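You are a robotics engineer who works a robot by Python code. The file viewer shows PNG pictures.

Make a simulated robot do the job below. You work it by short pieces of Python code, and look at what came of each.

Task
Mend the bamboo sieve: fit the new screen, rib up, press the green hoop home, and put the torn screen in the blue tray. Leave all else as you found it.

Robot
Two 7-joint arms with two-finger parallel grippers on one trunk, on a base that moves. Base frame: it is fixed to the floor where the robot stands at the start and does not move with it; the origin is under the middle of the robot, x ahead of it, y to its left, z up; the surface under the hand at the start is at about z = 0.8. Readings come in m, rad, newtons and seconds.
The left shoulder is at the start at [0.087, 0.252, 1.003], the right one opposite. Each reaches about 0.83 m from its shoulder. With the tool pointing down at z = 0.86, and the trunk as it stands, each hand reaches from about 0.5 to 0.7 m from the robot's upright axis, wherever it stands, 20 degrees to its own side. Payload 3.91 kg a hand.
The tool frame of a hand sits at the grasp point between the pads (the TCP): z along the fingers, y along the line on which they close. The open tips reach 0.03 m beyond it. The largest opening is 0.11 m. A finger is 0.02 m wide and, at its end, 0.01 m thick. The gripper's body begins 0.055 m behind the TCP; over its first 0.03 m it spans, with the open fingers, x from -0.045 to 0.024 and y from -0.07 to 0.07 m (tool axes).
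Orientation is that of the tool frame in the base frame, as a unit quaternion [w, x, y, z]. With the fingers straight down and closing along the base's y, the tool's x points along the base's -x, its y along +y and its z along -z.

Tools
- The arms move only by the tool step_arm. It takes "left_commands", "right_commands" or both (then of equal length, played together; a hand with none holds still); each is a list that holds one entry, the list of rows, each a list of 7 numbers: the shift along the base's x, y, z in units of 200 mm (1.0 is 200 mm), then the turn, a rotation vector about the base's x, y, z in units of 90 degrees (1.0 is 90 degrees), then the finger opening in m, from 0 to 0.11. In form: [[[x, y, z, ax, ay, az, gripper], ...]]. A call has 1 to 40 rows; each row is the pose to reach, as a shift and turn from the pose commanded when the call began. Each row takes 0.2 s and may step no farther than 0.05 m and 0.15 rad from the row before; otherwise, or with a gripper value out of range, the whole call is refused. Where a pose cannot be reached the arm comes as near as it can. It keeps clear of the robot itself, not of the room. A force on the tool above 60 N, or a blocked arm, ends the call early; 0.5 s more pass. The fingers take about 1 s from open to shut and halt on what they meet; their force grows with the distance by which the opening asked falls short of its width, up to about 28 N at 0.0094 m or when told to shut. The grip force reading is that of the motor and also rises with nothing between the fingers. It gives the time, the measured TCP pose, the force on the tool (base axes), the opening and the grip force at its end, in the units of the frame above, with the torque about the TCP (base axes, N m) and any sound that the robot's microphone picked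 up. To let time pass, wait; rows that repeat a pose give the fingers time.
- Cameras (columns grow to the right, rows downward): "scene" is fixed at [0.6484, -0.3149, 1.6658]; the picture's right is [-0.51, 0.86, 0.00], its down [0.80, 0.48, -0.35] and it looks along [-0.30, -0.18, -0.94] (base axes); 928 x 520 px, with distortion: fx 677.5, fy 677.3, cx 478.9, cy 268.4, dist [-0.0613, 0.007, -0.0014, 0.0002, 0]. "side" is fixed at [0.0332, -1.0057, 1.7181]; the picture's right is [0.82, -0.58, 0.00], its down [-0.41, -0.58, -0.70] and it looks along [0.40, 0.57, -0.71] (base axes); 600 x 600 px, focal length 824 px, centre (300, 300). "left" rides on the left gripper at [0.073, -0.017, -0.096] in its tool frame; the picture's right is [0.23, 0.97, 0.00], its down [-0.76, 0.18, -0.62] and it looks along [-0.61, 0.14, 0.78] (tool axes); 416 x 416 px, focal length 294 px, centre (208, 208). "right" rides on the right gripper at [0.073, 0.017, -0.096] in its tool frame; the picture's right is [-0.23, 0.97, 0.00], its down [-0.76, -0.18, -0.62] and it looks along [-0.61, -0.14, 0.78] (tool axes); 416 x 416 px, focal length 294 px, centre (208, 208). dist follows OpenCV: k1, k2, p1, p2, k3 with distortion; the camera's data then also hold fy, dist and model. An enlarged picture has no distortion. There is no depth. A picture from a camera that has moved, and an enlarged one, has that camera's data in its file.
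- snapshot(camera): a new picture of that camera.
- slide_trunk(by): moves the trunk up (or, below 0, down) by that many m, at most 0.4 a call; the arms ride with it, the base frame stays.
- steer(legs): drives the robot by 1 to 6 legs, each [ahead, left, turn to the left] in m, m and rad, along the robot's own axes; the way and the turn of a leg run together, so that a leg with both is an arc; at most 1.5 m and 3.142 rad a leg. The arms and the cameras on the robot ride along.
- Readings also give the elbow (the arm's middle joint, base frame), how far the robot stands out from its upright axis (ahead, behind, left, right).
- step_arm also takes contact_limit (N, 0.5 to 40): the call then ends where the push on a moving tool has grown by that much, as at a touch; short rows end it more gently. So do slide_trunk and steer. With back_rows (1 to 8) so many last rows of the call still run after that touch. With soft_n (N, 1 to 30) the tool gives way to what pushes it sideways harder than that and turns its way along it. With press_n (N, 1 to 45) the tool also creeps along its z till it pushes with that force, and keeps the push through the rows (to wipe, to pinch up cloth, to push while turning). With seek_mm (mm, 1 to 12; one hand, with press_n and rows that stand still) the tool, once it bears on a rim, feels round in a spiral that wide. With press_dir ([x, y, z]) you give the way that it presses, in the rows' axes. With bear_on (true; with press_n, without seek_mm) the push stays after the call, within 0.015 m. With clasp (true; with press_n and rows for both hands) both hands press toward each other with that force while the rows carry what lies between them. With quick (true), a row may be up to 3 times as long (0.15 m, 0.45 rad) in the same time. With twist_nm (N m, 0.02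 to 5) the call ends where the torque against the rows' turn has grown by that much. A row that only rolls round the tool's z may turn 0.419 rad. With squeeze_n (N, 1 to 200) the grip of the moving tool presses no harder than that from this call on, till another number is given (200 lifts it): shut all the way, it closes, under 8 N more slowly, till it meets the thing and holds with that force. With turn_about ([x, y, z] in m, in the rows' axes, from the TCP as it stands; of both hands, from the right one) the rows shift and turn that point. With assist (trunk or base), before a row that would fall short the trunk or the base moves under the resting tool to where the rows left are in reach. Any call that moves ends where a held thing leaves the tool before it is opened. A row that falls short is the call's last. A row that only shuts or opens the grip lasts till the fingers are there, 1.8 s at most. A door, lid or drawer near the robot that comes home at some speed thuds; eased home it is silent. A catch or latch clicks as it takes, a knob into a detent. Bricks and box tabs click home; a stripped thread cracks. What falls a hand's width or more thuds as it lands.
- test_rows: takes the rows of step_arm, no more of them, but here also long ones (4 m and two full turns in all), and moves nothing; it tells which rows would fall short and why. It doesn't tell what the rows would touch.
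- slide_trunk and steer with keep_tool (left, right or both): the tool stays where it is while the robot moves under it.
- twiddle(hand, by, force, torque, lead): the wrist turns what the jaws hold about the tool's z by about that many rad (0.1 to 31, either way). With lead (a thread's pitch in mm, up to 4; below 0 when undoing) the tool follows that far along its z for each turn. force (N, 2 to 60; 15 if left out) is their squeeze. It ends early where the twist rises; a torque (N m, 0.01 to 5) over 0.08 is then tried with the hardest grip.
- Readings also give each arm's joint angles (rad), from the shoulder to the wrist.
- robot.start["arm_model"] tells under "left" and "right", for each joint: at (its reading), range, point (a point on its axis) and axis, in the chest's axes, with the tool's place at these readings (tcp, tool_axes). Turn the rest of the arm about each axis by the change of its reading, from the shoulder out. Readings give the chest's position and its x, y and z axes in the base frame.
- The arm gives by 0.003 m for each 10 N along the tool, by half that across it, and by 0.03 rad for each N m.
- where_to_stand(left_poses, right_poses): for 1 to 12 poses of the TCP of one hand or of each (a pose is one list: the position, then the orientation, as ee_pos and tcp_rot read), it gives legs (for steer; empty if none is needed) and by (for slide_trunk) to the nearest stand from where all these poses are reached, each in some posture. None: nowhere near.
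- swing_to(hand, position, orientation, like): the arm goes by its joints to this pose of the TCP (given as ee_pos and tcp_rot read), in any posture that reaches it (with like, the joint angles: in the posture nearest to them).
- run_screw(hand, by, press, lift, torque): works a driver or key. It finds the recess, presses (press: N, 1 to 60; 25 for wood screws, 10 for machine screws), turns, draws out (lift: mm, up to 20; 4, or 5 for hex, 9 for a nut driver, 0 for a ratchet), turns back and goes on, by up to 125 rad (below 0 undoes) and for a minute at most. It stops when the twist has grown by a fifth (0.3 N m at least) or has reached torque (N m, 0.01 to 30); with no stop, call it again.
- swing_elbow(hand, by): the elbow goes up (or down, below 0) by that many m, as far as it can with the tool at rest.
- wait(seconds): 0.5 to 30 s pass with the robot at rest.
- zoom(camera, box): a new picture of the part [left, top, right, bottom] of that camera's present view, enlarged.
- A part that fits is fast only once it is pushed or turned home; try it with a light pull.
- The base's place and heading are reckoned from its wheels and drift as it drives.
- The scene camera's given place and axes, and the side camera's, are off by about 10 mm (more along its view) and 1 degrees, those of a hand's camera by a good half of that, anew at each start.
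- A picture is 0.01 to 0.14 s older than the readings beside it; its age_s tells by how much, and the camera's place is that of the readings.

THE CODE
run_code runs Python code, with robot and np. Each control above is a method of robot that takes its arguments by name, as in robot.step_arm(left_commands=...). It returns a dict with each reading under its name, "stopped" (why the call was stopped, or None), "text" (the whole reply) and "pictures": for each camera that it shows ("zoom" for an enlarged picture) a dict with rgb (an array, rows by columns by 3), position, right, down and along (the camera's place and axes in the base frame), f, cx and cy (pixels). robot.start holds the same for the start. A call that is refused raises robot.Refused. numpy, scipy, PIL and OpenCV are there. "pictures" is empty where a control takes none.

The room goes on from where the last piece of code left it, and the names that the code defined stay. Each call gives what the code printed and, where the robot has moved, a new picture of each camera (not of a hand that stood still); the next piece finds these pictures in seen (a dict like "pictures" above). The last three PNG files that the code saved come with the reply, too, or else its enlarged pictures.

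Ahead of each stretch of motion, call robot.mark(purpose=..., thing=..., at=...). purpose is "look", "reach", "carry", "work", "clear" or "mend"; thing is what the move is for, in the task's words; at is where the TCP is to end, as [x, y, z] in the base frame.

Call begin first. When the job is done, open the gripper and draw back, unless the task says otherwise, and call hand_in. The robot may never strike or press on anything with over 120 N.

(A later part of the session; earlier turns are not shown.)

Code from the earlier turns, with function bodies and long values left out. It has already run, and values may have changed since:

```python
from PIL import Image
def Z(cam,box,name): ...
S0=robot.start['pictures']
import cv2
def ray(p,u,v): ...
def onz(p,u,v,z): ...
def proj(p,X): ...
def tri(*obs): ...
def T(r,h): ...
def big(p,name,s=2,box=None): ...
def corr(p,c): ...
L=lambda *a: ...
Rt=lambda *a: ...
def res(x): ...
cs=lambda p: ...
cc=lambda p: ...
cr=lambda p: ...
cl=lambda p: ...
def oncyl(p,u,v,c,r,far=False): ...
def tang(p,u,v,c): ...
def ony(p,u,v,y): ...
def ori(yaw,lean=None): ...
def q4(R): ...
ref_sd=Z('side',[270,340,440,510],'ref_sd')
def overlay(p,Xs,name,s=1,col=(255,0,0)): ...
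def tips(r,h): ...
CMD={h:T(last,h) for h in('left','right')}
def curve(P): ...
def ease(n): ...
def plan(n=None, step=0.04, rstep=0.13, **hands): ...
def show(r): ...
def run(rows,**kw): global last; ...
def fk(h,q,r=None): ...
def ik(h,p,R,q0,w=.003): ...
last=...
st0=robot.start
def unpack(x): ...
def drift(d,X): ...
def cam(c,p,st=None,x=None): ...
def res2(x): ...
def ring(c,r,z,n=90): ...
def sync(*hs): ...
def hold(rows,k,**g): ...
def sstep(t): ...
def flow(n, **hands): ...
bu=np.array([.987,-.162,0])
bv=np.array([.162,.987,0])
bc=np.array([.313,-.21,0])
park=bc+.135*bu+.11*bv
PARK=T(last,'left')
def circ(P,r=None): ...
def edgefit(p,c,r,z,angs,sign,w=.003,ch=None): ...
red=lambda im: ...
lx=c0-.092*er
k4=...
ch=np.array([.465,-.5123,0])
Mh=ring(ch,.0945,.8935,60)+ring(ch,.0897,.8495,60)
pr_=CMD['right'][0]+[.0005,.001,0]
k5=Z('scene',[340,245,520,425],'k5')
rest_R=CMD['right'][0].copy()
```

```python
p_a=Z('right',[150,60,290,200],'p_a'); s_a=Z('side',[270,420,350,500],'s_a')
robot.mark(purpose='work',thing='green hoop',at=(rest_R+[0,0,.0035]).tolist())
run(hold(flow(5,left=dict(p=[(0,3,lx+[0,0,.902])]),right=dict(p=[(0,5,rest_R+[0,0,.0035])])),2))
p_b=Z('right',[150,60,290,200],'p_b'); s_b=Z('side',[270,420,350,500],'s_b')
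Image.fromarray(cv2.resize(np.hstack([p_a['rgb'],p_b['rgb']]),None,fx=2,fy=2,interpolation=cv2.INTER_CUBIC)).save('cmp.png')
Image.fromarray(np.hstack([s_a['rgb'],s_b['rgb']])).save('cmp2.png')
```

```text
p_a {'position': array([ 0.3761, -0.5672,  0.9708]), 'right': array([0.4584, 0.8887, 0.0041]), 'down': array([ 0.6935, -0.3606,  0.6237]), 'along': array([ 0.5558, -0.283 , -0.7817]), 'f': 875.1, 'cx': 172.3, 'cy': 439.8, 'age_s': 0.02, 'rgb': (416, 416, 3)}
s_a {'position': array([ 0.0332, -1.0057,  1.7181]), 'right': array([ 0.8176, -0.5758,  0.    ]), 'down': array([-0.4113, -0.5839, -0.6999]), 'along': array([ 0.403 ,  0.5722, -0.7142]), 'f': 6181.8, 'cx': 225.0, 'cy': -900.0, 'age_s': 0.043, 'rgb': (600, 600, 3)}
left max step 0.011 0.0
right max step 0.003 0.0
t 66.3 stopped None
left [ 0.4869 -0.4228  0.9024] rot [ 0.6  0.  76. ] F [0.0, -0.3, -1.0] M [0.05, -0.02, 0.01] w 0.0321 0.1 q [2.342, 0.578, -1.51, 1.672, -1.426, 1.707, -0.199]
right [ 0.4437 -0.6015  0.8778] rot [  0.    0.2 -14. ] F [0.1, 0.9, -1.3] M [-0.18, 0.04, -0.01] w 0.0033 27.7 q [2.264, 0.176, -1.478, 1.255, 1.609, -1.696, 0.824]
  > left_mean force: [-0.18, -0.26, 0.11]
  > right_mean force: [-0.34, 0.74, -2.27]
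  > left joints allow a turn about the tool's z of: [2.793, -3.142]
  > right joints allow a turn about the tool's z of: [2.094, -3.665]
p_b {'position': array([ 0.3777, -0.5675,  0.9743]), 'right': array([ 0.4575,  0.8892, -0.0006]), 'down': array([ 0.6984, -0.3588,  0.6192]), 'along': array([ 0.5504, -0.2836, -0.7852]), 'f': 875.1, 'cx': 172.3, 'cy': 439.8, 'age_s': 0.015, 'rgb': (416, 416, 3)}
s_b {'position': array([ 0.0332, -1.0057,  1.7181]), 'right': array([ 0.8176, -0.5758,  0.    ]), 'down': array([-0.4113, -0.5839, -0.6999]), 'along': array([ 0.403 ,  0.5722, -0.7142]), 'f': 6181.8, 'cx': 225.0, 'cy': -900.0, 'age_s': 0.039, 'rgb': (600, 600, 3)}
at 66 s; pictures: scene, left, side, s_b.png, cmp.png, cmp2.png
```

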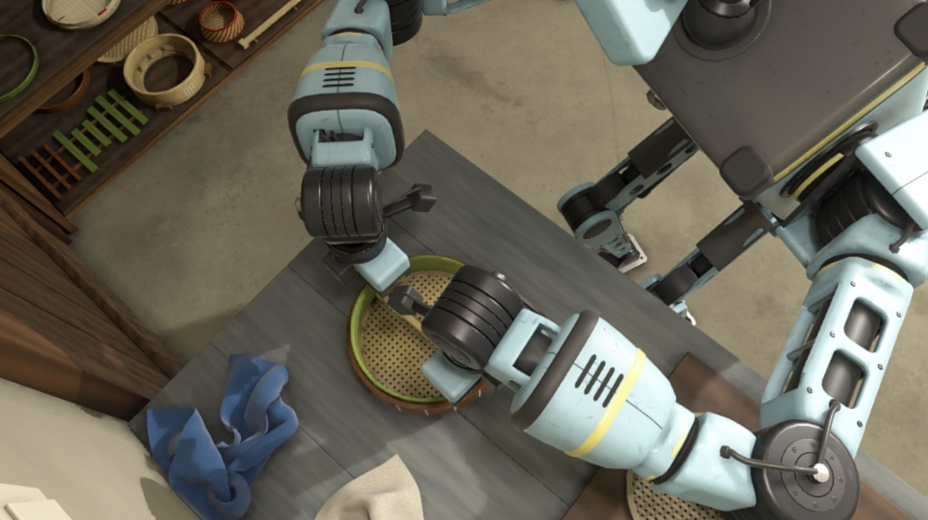

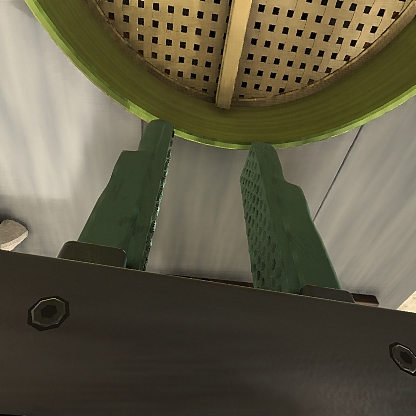

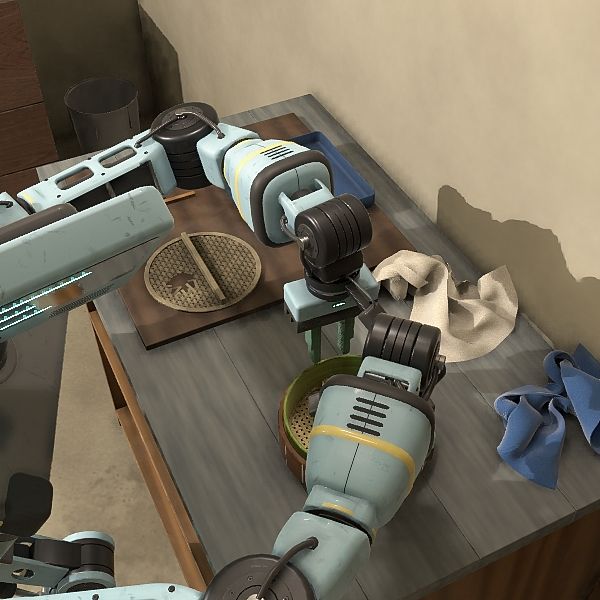

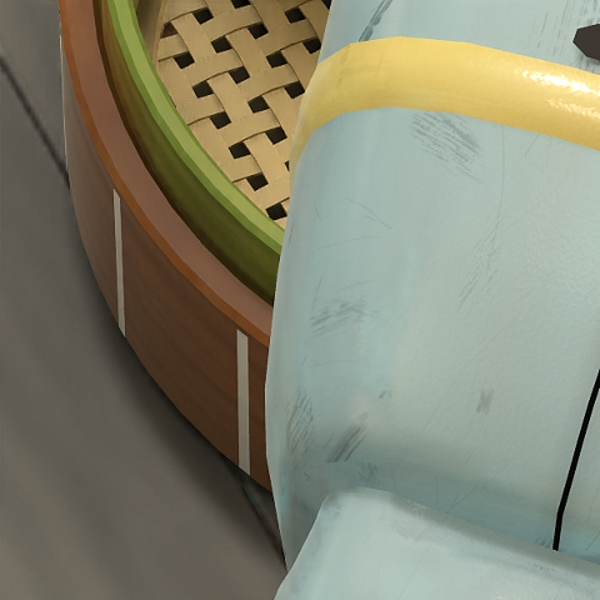

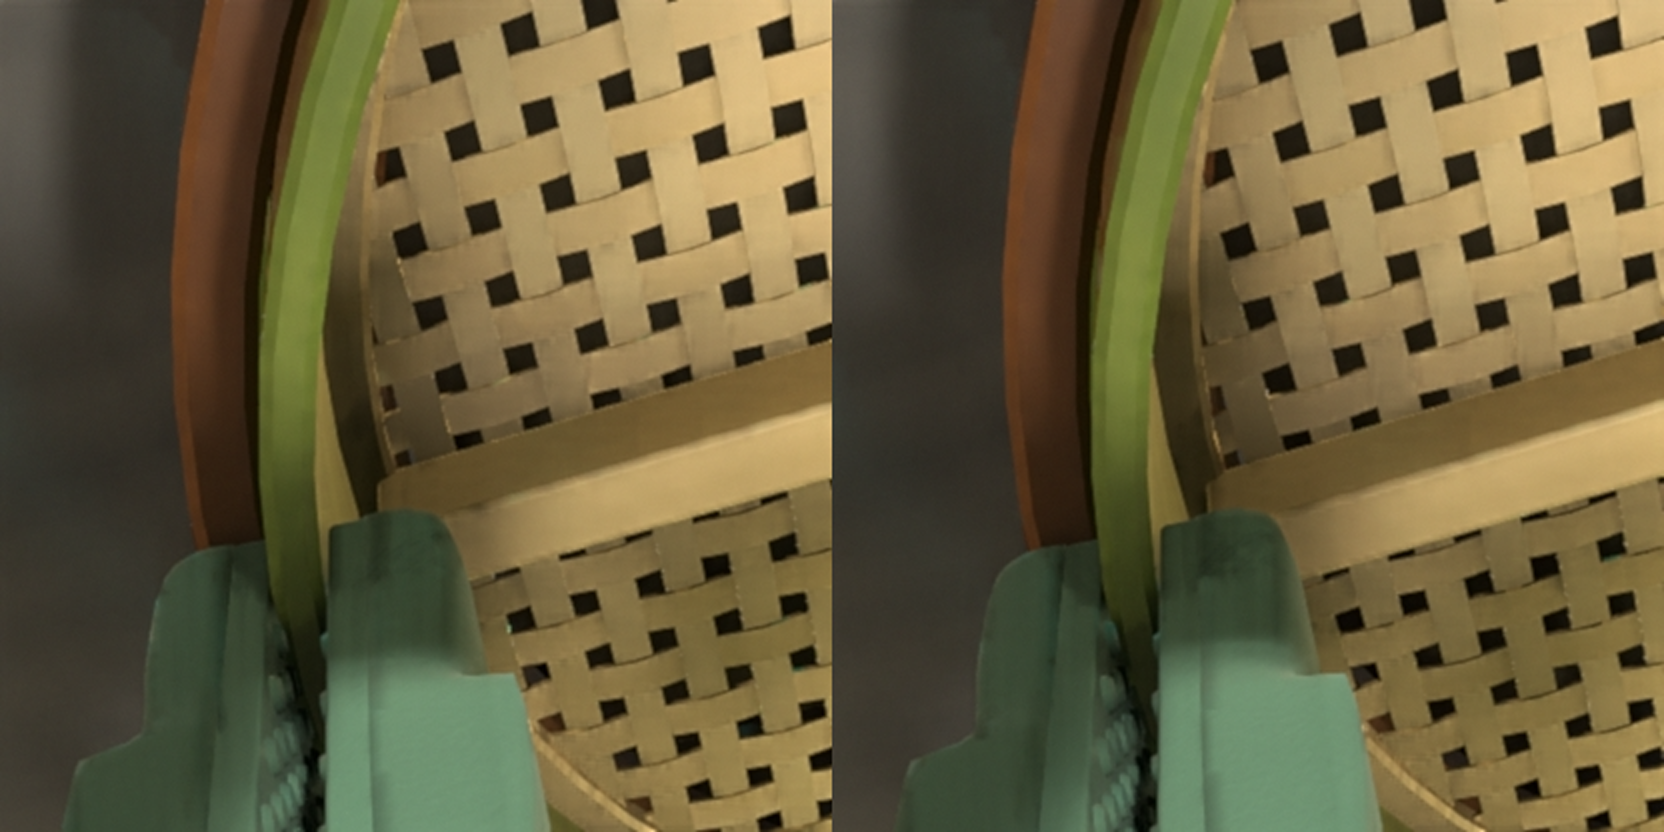

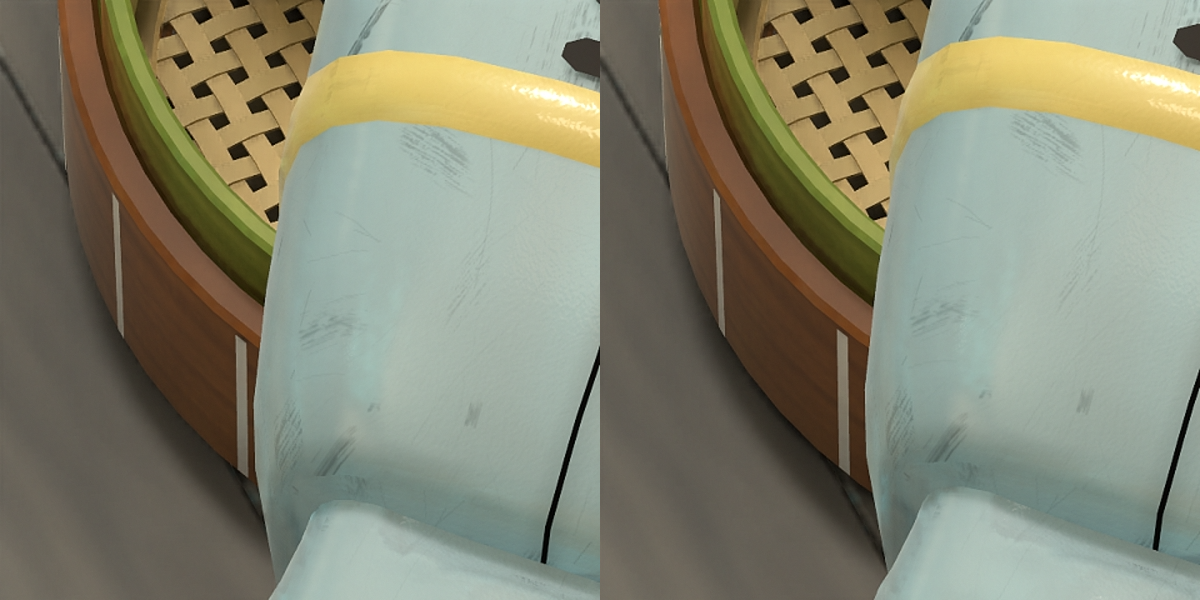

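```python
back=np.array([.37,-.75,.96]); sync('left')
robot.mark(purpose='clear',thing='green hoop',at=(rest_R+[0,0,.0005]).tolist())
run(hold(flow(2,right=dict(p=[(0,2,rest_R+[0,0,.0005])])),1,right=.025))
rows=flow(15,right=dict(p=[(0,4,rest_R+[0,0,.07]),(2,12,back)]),
  left=dict(p=[(0,12,park+[0,0,.895]),(9,15,park+[0,0,.8495])],R=(0,10,PARK[1])))
tx=robot.test_rows(**rows)['text']; print(tx)
if 'every row' in tx and 'heard' not in last['text'] and last['right_width']>.02:
    robot.mark(purpose='reach',thing='torn screen',at=(park+[0,0,.8495]).tolist())
    run(rows)
    k4=Z('side',[270,340,440,510],'k4'); k5=Z('scene',[340,245,520,425],'k5'); tr=Z('side',[205,100,385,280],'tr')
```

```text
right max step 0.002 0.0
t 67.2 stopped None
left [ 0.4867 -0.4228  0.9023] rot [ 0.6  0.  76. ] F [0.3, 0.0, -0.1] M [-0.02, 0.03, 0.01] w 0.0321 0.0 q [2.342, 0.578, -1.51, 1.672, -1.426, 1.705, -0.199]
right [ 0.4425 -0.601   0.8767] rot [  0.1   0.1 -14.1] F [0.8, 0.4, -0.6] M [-0.02, -0.01, -0.01] w 0.0253 0.1 q [2.258, 0.178, -1.478, 1.262, 1.606, -1.691, 0.829]
  > right joints allow a turn about the tool's z of: [2.094, -3.665]
right max step 0.025 0.0
left max step 0.036 0.011
every row is in reach
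t 70.5 stopped None
left [ 0.4652 -0.1238  0.8506] rot [-0.5  0.5 80.3] F [0.2, 0.1, 0.6] M [-0.03, 0.01, 0.0] w 0.0321 0.1 q [2.246, 1.55, -1.499, 2.269, -1.485, 1.658, -0.511]
right [ 0.3694 -0.748   0.9588] rot [  0.1   0.2 -14.1] F [-0.1, -1.1, -1.0] M [0.01, 0.02, 0.01] w 0.0253 0.2 q [2.421, 0.543, -1.492, 1.379, 1.733, -1.801, 0.604]
  > left joints allow a turn about the tool's z of: [2.443, -3.491]
  > right joints allow a turn about the tool's z of: [2.443, -3.491]
k4 {'position': array([ 0.0332, -1.0057,  1.7181]), 'right': array([ 0.8176, -0.5758,  0.    ]), 'down': array([-0.4113, -0.5839, -0.6999]), 'along': array([ 0.403 ,  0.5722, -0.7142]), 'f': 2909.1, 'cx': 105.9, 'cy': -141.2, 'age_s': 0.026, 'rgb': (600, 600, 3)}
k5 {'position': array([ 0.6485, -0.3149,  1.6658]), 'right': array([-0.5134,  0.8582,  0.    ]), 'down': array([ 0.8024,  0.48  , -0.3545]), 'along': array([-0.3042, -0.182 , -0.935 ]), 'f': 1937.8, 'cx': 604.9, 'cy': 66.9, 'age_s': 0.039, 'rgb': (518, 928, 3)}
tr {'position': array([ 0.0332, -1.0057,  1.7181]), 'right': array([ 0.8176, -0.5758,  0.    ]), 'down': array([-0.4113, -0.5839, -0.6999]), 'along': array([ 0.403 ,  0.5722, -0.7142]), 'f': 2747.5, 'cx': 316.7, 'cy': 666.7, 'age_s': 0.026, 'rgb': (600, 600, 3)}
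at 71 s; pictures: scene, right, left, side, k4.png, k5.png, tr.png
```

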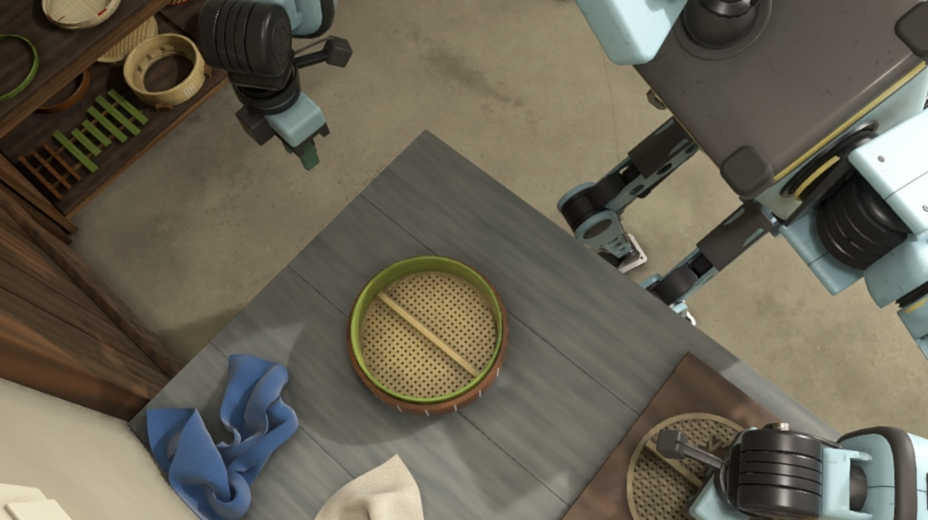

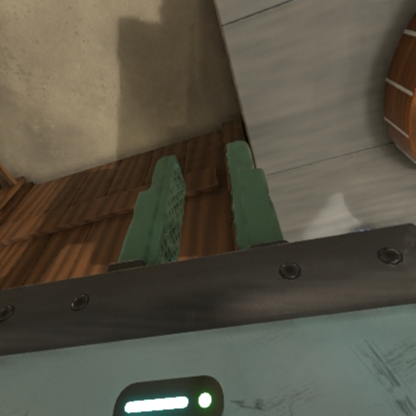

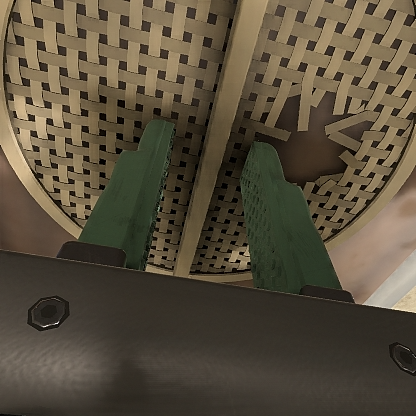

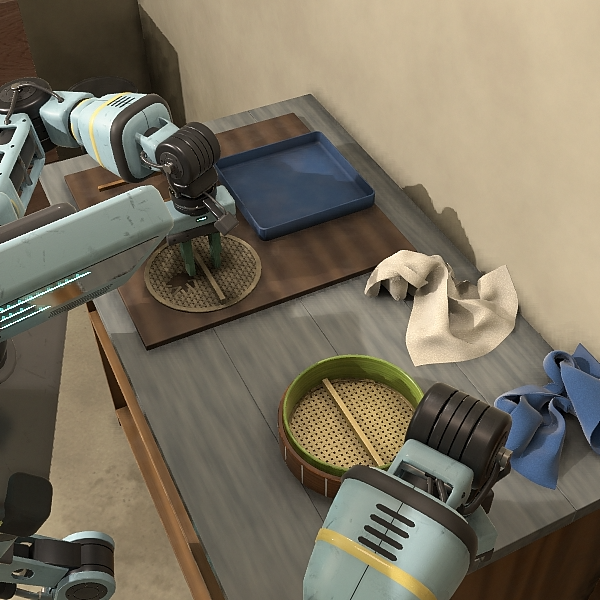

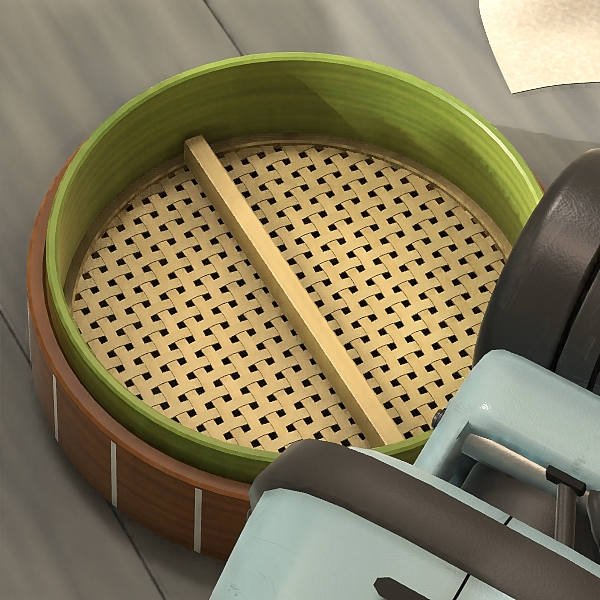

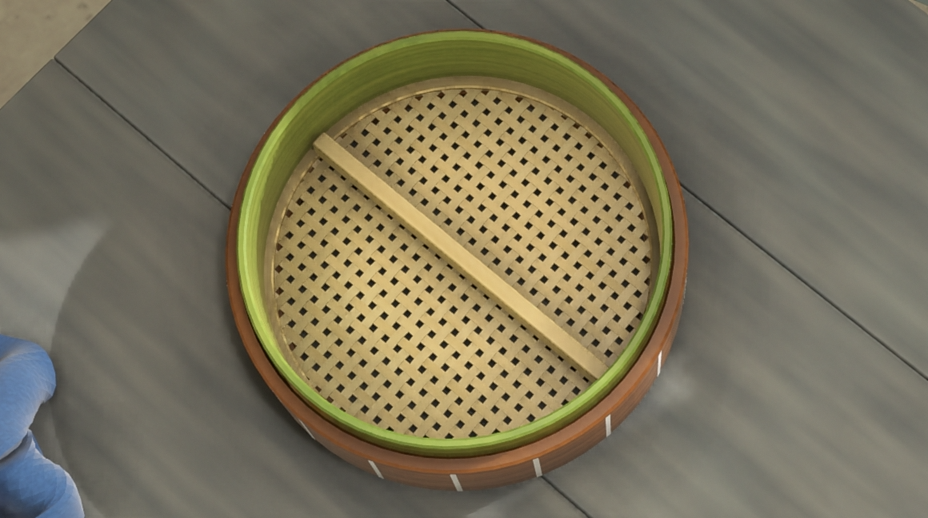

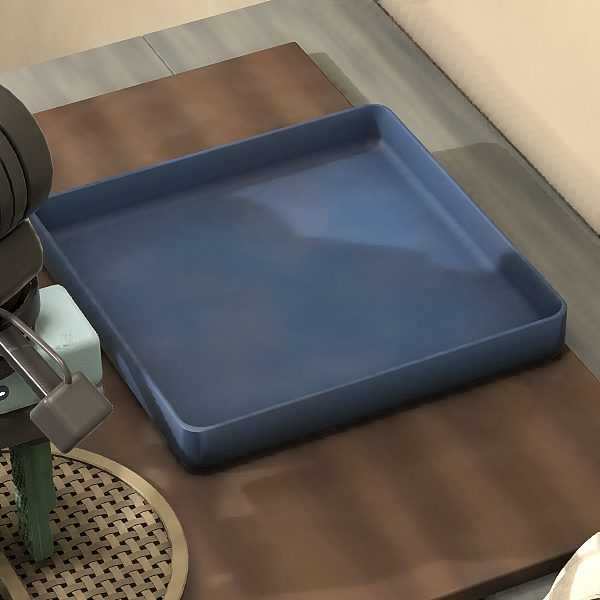

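```python
ct=cam('side',tr); uv=lambda X:np.array([(X-bc)@bu,(X-bc)@bv])
print('bottom near edge',uv(onz(ct,380,410,.812)),uv(onz(ct,500,370,.812)))
for z in(.83,.835,.84):
    print(z,'near',uv(onz(ct,380,373,z)),uv(onz(ct,500,335,z)),'far',uv(onz(ct,200,151,z)),'left',uv(onz(ct,130,355,z)),'right',uv(onz(ct,480,205,z)))
cl0=cam('left',S0['left'],st0)
for z in(.83,.835,.84): print(z,uv(onz(cl0,210,222,z)),uv(onz(cl0,118,245,z)),uv(onz(cl0,283,275,z)))
Image.fromarray(np.hstack([ref_sd['rgb'],k4['rgb']])).save('cmp2.png')
```

```text
bottom near edge [0.3565 0.1304] [0.4271 0.1305]
0.83 near [0.3599 0.1374] [0.4297 0.1365] far [0.3613 0.3576] left [0.2523 0.2091] right [0.4759 0.2408]
0.835 near [0.357  0.1319] [0.4264 0.131 ] far [0.3584 0.3509] left [0.25   0.2033] right [0.4724 0.2348]
0.84 near [0.3541 0.1265] [0.4231 0.1256] far [0.3555 0.3442] left [0.2477 0.1974] right [0.4688 0.2288]
0.83 [0.252  0.2209] [0.3344 0.1267] [0.3045 0.3525]
0.835 [0.2478 0.2193] [0.3287 0.1268] [0.2993 0.3484]
0.84 [0.2437 0.2177] [0.3229 0.127 ] [0.2942 0.3442]
at 71 s; pictures: cmp2.png
```

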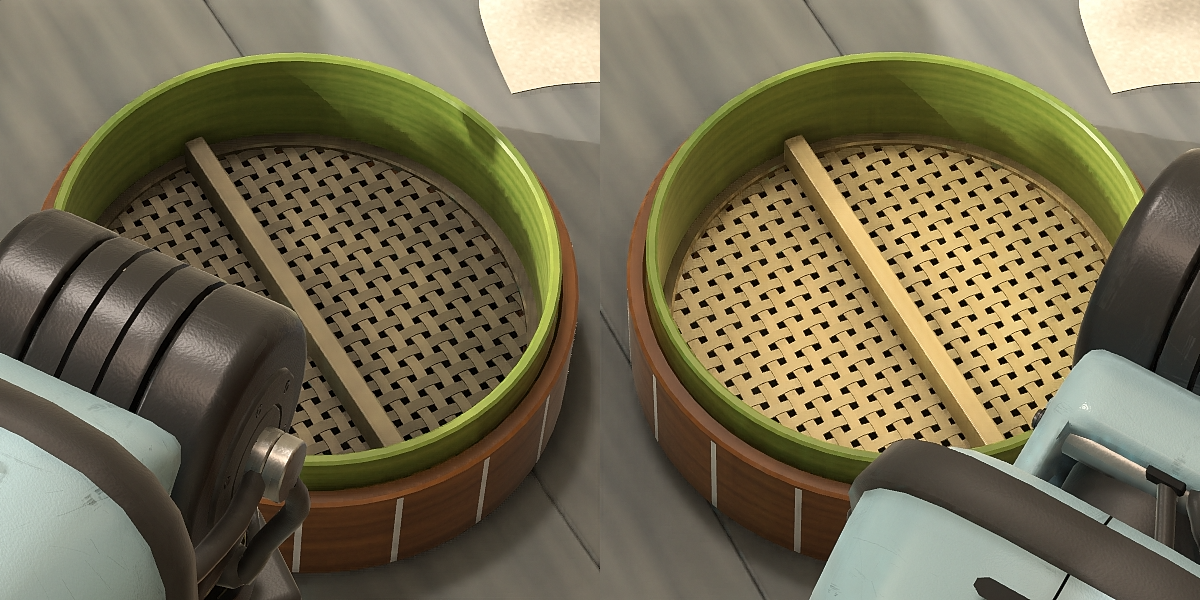

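```python
tc=bc+.36*bu+.24*bv; sync('left')
rows=flow(16,left=dict(g=(0,1,0.),p=[(1,5,np.r_[CMD['left'][0][:2],.902]),(3,13,tc+[0,0,.902]),(12,16,tc+[0,0,.862])]))
tx=robot.test_rows(**rows)['text']; print(tc,tx)
if 'every row' in tx:
    robot.mark(purpose='reach',thing='torn screen',at=CMD['left'][0].tolist())
    run({'left_commands':[[[0,0,0,0,0,0,0.]]]})
    if .004<last['left_width']<.011:
        robot.mark(purpose='carry',thing='torn screen',at=(tc+[0,0,.853]).tolist())
        run(flow(15,left=dict(p=[(0,4,np.r_[CMD['left'][0][:2],.902]),(2,12,tc+[0,0,.902]),(11,15,tc+[0,0,.862])])))
        if not last['stopped']: run(plan(n=7,left=dict(via=[tc+[0,0,.847]])),contact_limit=3)
        tr2=Z('side',[205,100,385,280],'tr2')
```

```text
left max step 0.037 0.0
[ 0.7072 -0.0314  0.    ] every row is in reach
t 71.3 stopped None
left [ 0.4651 -0.1238  0.8505] rot [-0.5  0.5 80.3] F [-0.4, -0.8, -0.5] M [0.0, 0.03, 0.04] w 0.0069 27.3 q [2.246, 1.55, -1.499, 2.269, -1.485, 1.658, -0.511]
right [ 0.3695 -0.7479  0.9587] rot [  0.1   0.2 -14.1] F [-0.4, 1.0, -0.8] M [0.0, 0.01, 0.01] w 0.0253 0.0 q [2.421, 0.543, -1.492, 1.379, 1.733, -1.801, 0.604]
  > left_mean force: [-0.01, -0.08, -0.01]
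  > right_mean force: [-0.13, -0.01, 0.3]
  > left joints allow a turn about the tool's z of: [2.443, -3.491]
left max step 0.037 0.0
t 74.7 stopped None
left [ 0.7071 -0.0328  0.8617] rot [-0.5  0.5 80.3] F [-0.2, 0.0, -0.9] M [0.02, 0.01, -0.01] w 0.0069 28.2 q [2.215, 1.19, -1.454, 1.121, -1.614, 1.696, -1.306]
right [ 0.3696 -0.7479  0.9587] rot [  0.1   0.2 -14.1] F [-0.4, 0.1, 0.3] M [0.0, 0.01, 0.0] w 0.0253 0.0 q [2.414, 0.543, -1.487, 1.381, 1.73, -1.801, 0.604]
  > left joints allow a turn about the tool's z of: [1.571, -4.189]
t 76.3 stopped stopped in row 6 (left hand): the force on the tool changed by as much as was asked; the commanded pose now lies on the row's line, as far along as the tool got
left [ 0.7056 -0.031   0.8527] rot [-0.5  0.5 80.3] F [-0.9, -0.1, 0.5] M [0.03, -0.01, 0.0] w 0.0069 28.1 q [2.197, 1.194, -1.454, 1.126, -1.613, 1.681, -1.306]
right [ 0.3694 -0.748   0.9587] rot [  0.1   0.2 -14.1] F [-0.4, -0.2, 0.2] M [0.01, -0.01, 0.0] w 0.0253 0.0 q [2.414, 0.543, -1.487, 1.381, 1.73, -1.801, 0.604]
  > left joints allow a turn about the tool's z of: [1.571, -4.189]
  > stopped in row 6 (left hand): the force on the tool changed by as much as was asked; the commanded pose now lies on the row's line, as far along as the tool got
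tr2 {'position': array([ 0.0332, -1.0057,  1.7181]), 'right': array([ 0.8176, -0.5758,  0.    ]), 'down': array([-0.4113, -0.5839, -0.6999]), 'along': array([ 0.403 ,  0.5722, -0.7142]), 'f': 2747.5, 'cx': 316.7, 'cy': 666.7, 'age_s': 0.035, 'rgb': (600, 600, 3)}
at 76 s; pictures: scene, left, side, tr2.png
```

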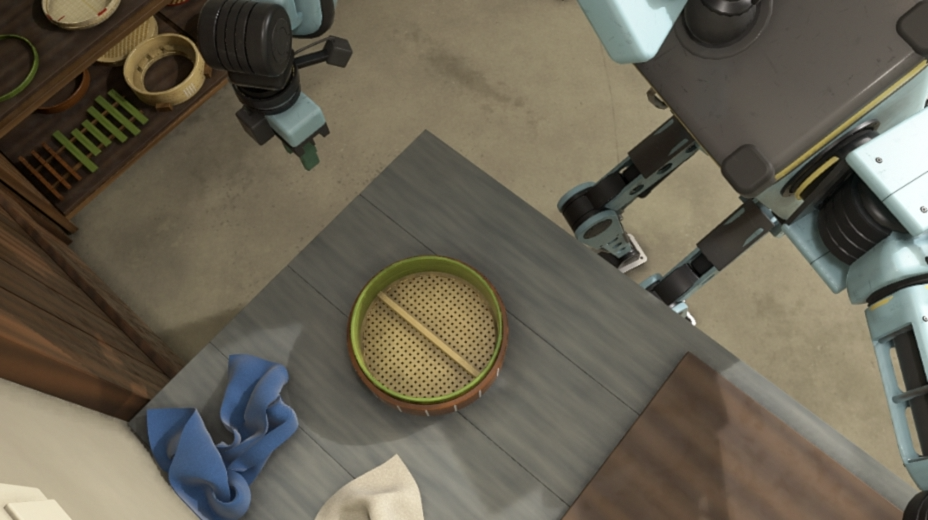

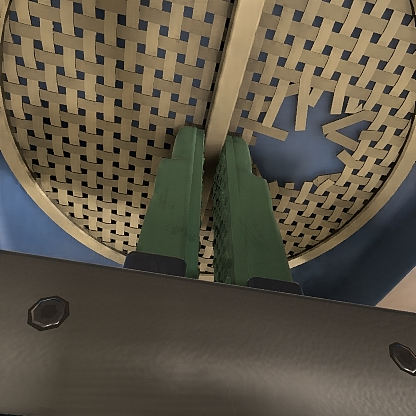

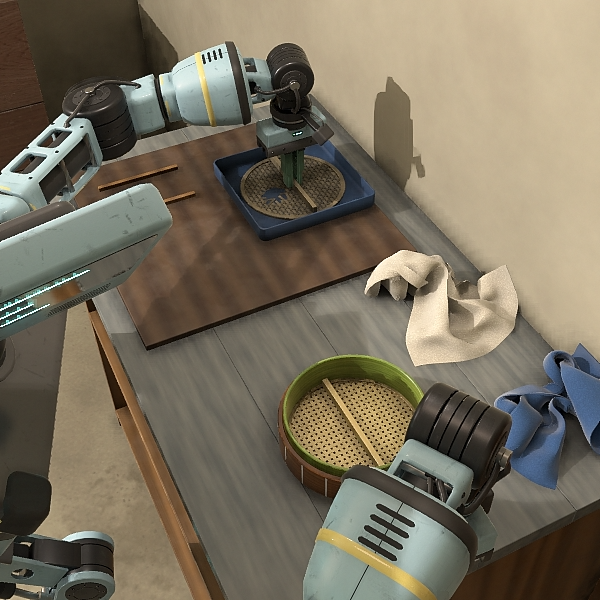

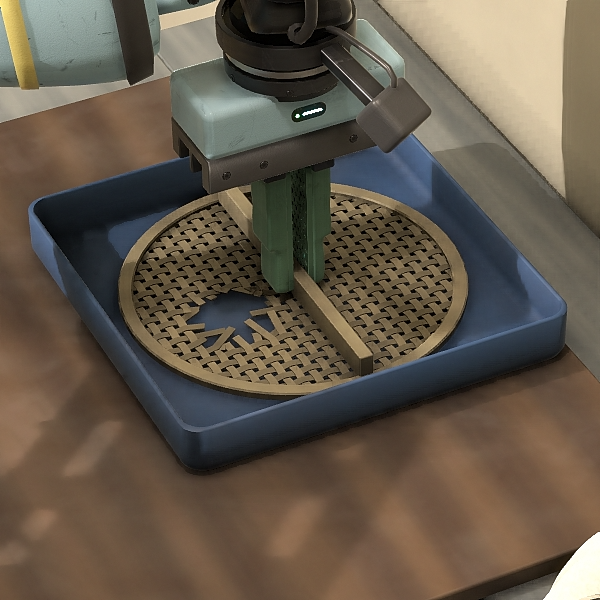

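```python
end=np.array([.53,-.06,.97])
rows=flow(11,left=dict(g=(0,1,.04),p=[(1,6,np.r_[CMD['left'][0][:2],.96]),(3,11,end)]))
for i,r_ in enumerate(rows['left_commands'][0]): r_[6]=float(min(.11,.04+.015*i))
tx=robot.test_rows(**rows)['text']; print(tx)
robot.mark(purpose='clear',thing='torn screen',at=end.tolist())
run(rows)
tr2=Z('side',[205,100,385,280],'tr2'); k5=Z('scene',[340,245,520,425],'k5')
```

```text
left max step 0.035 0.0
every row is in reach
t 79.2 stopped None
left [ 0.5305 -0.0603  0.9703] rot [-0.4  0.2 80.2] F [0.6, 0.5, -0.5] M [0.04, 0.01, -0.01] w 0.1098 0.1 q [2.361, 1.491, -1.265, 1.89, -1.393, 2.012, -0.791]
right [ 0.3695 -0.748   0.9587] rot [  0.1   0.2 -14.1] F [-0.5, 0.1, -0.7] M [-0.02, 0.01, 0.02] w 0.0253 0.1 q [2.414, 0.543, -1.487, 1.381, 1.73, -1.801, 0.604]
  > left joints allow a turn about the tool's z of: [2.094, -3.665]
tr2 {'position': array([ 0.0332, -1.0057,  1.7181]), 'right': array([ 0.8176, -0.5758,  0.    ]), 'down': array([-0.4113, -0.5839, -0.6999]), 'along': array([ 0.403 ,  0.5722, -0.7142]), 'f': 2747.5, 'cx': 316.7, 'cy': 666.7, 'age_s': 0.026, 'rgb': (600, 600, 3)}
k5 {'position': array([ 0.6485, -0.3149,  1.6658]), 'right': array([-0.5134,  0.8582,  0.    ]), 'down': array([ 0.8024,  0.48  , -0.3545]), 'along': array([-0.3042, -0.182 , -0.935 ]), 'f': 1937.8, 'cx': 604.9, 'cy': 66.9, 'age_s': 0.039, 'rgb': (518, 928, 3)}
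at 79 s; pictures: scene, left, side, tr2.png, k5.png
```

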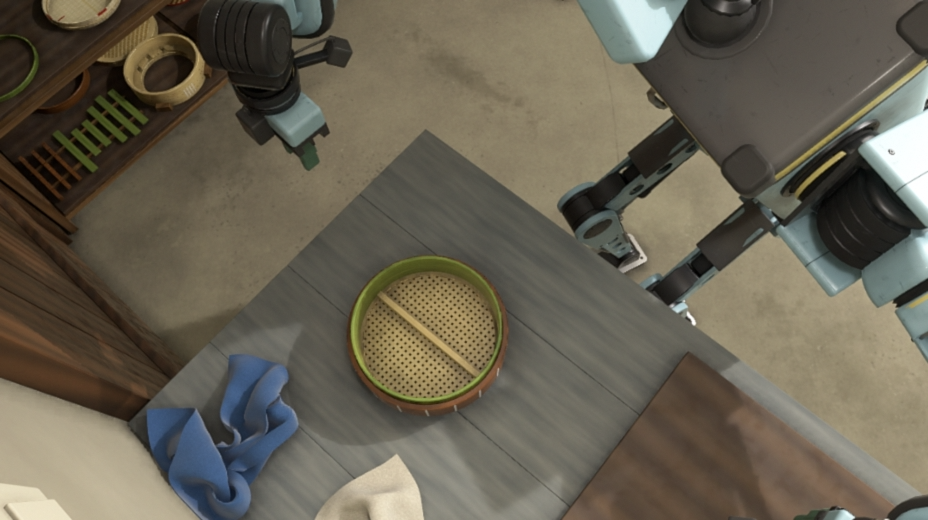

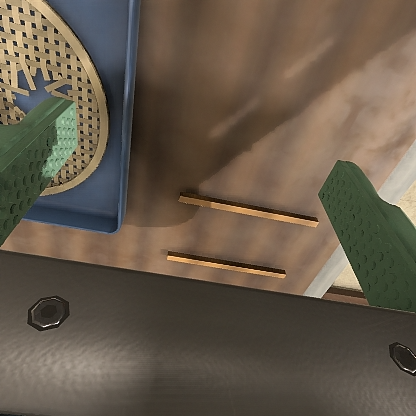

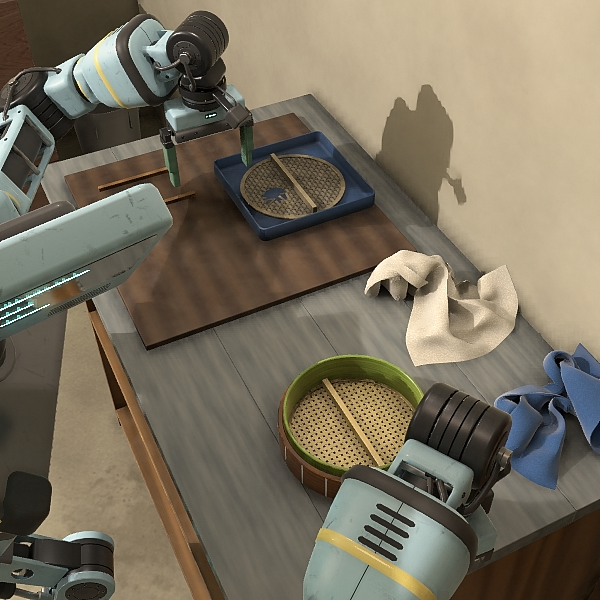

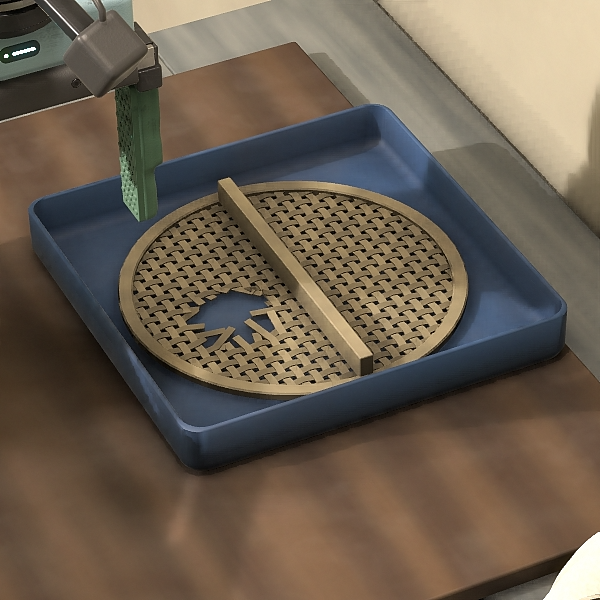

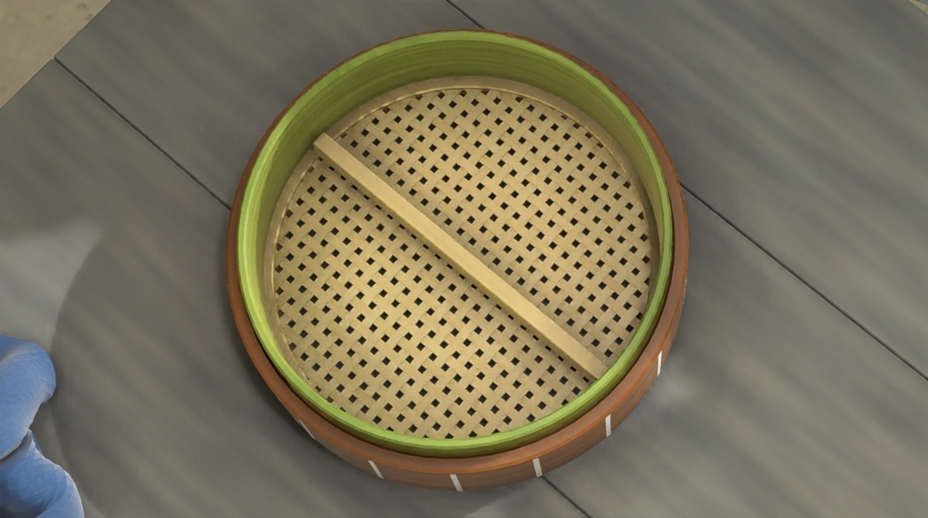

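Request:
hand_in()

```text
Handed in.
```

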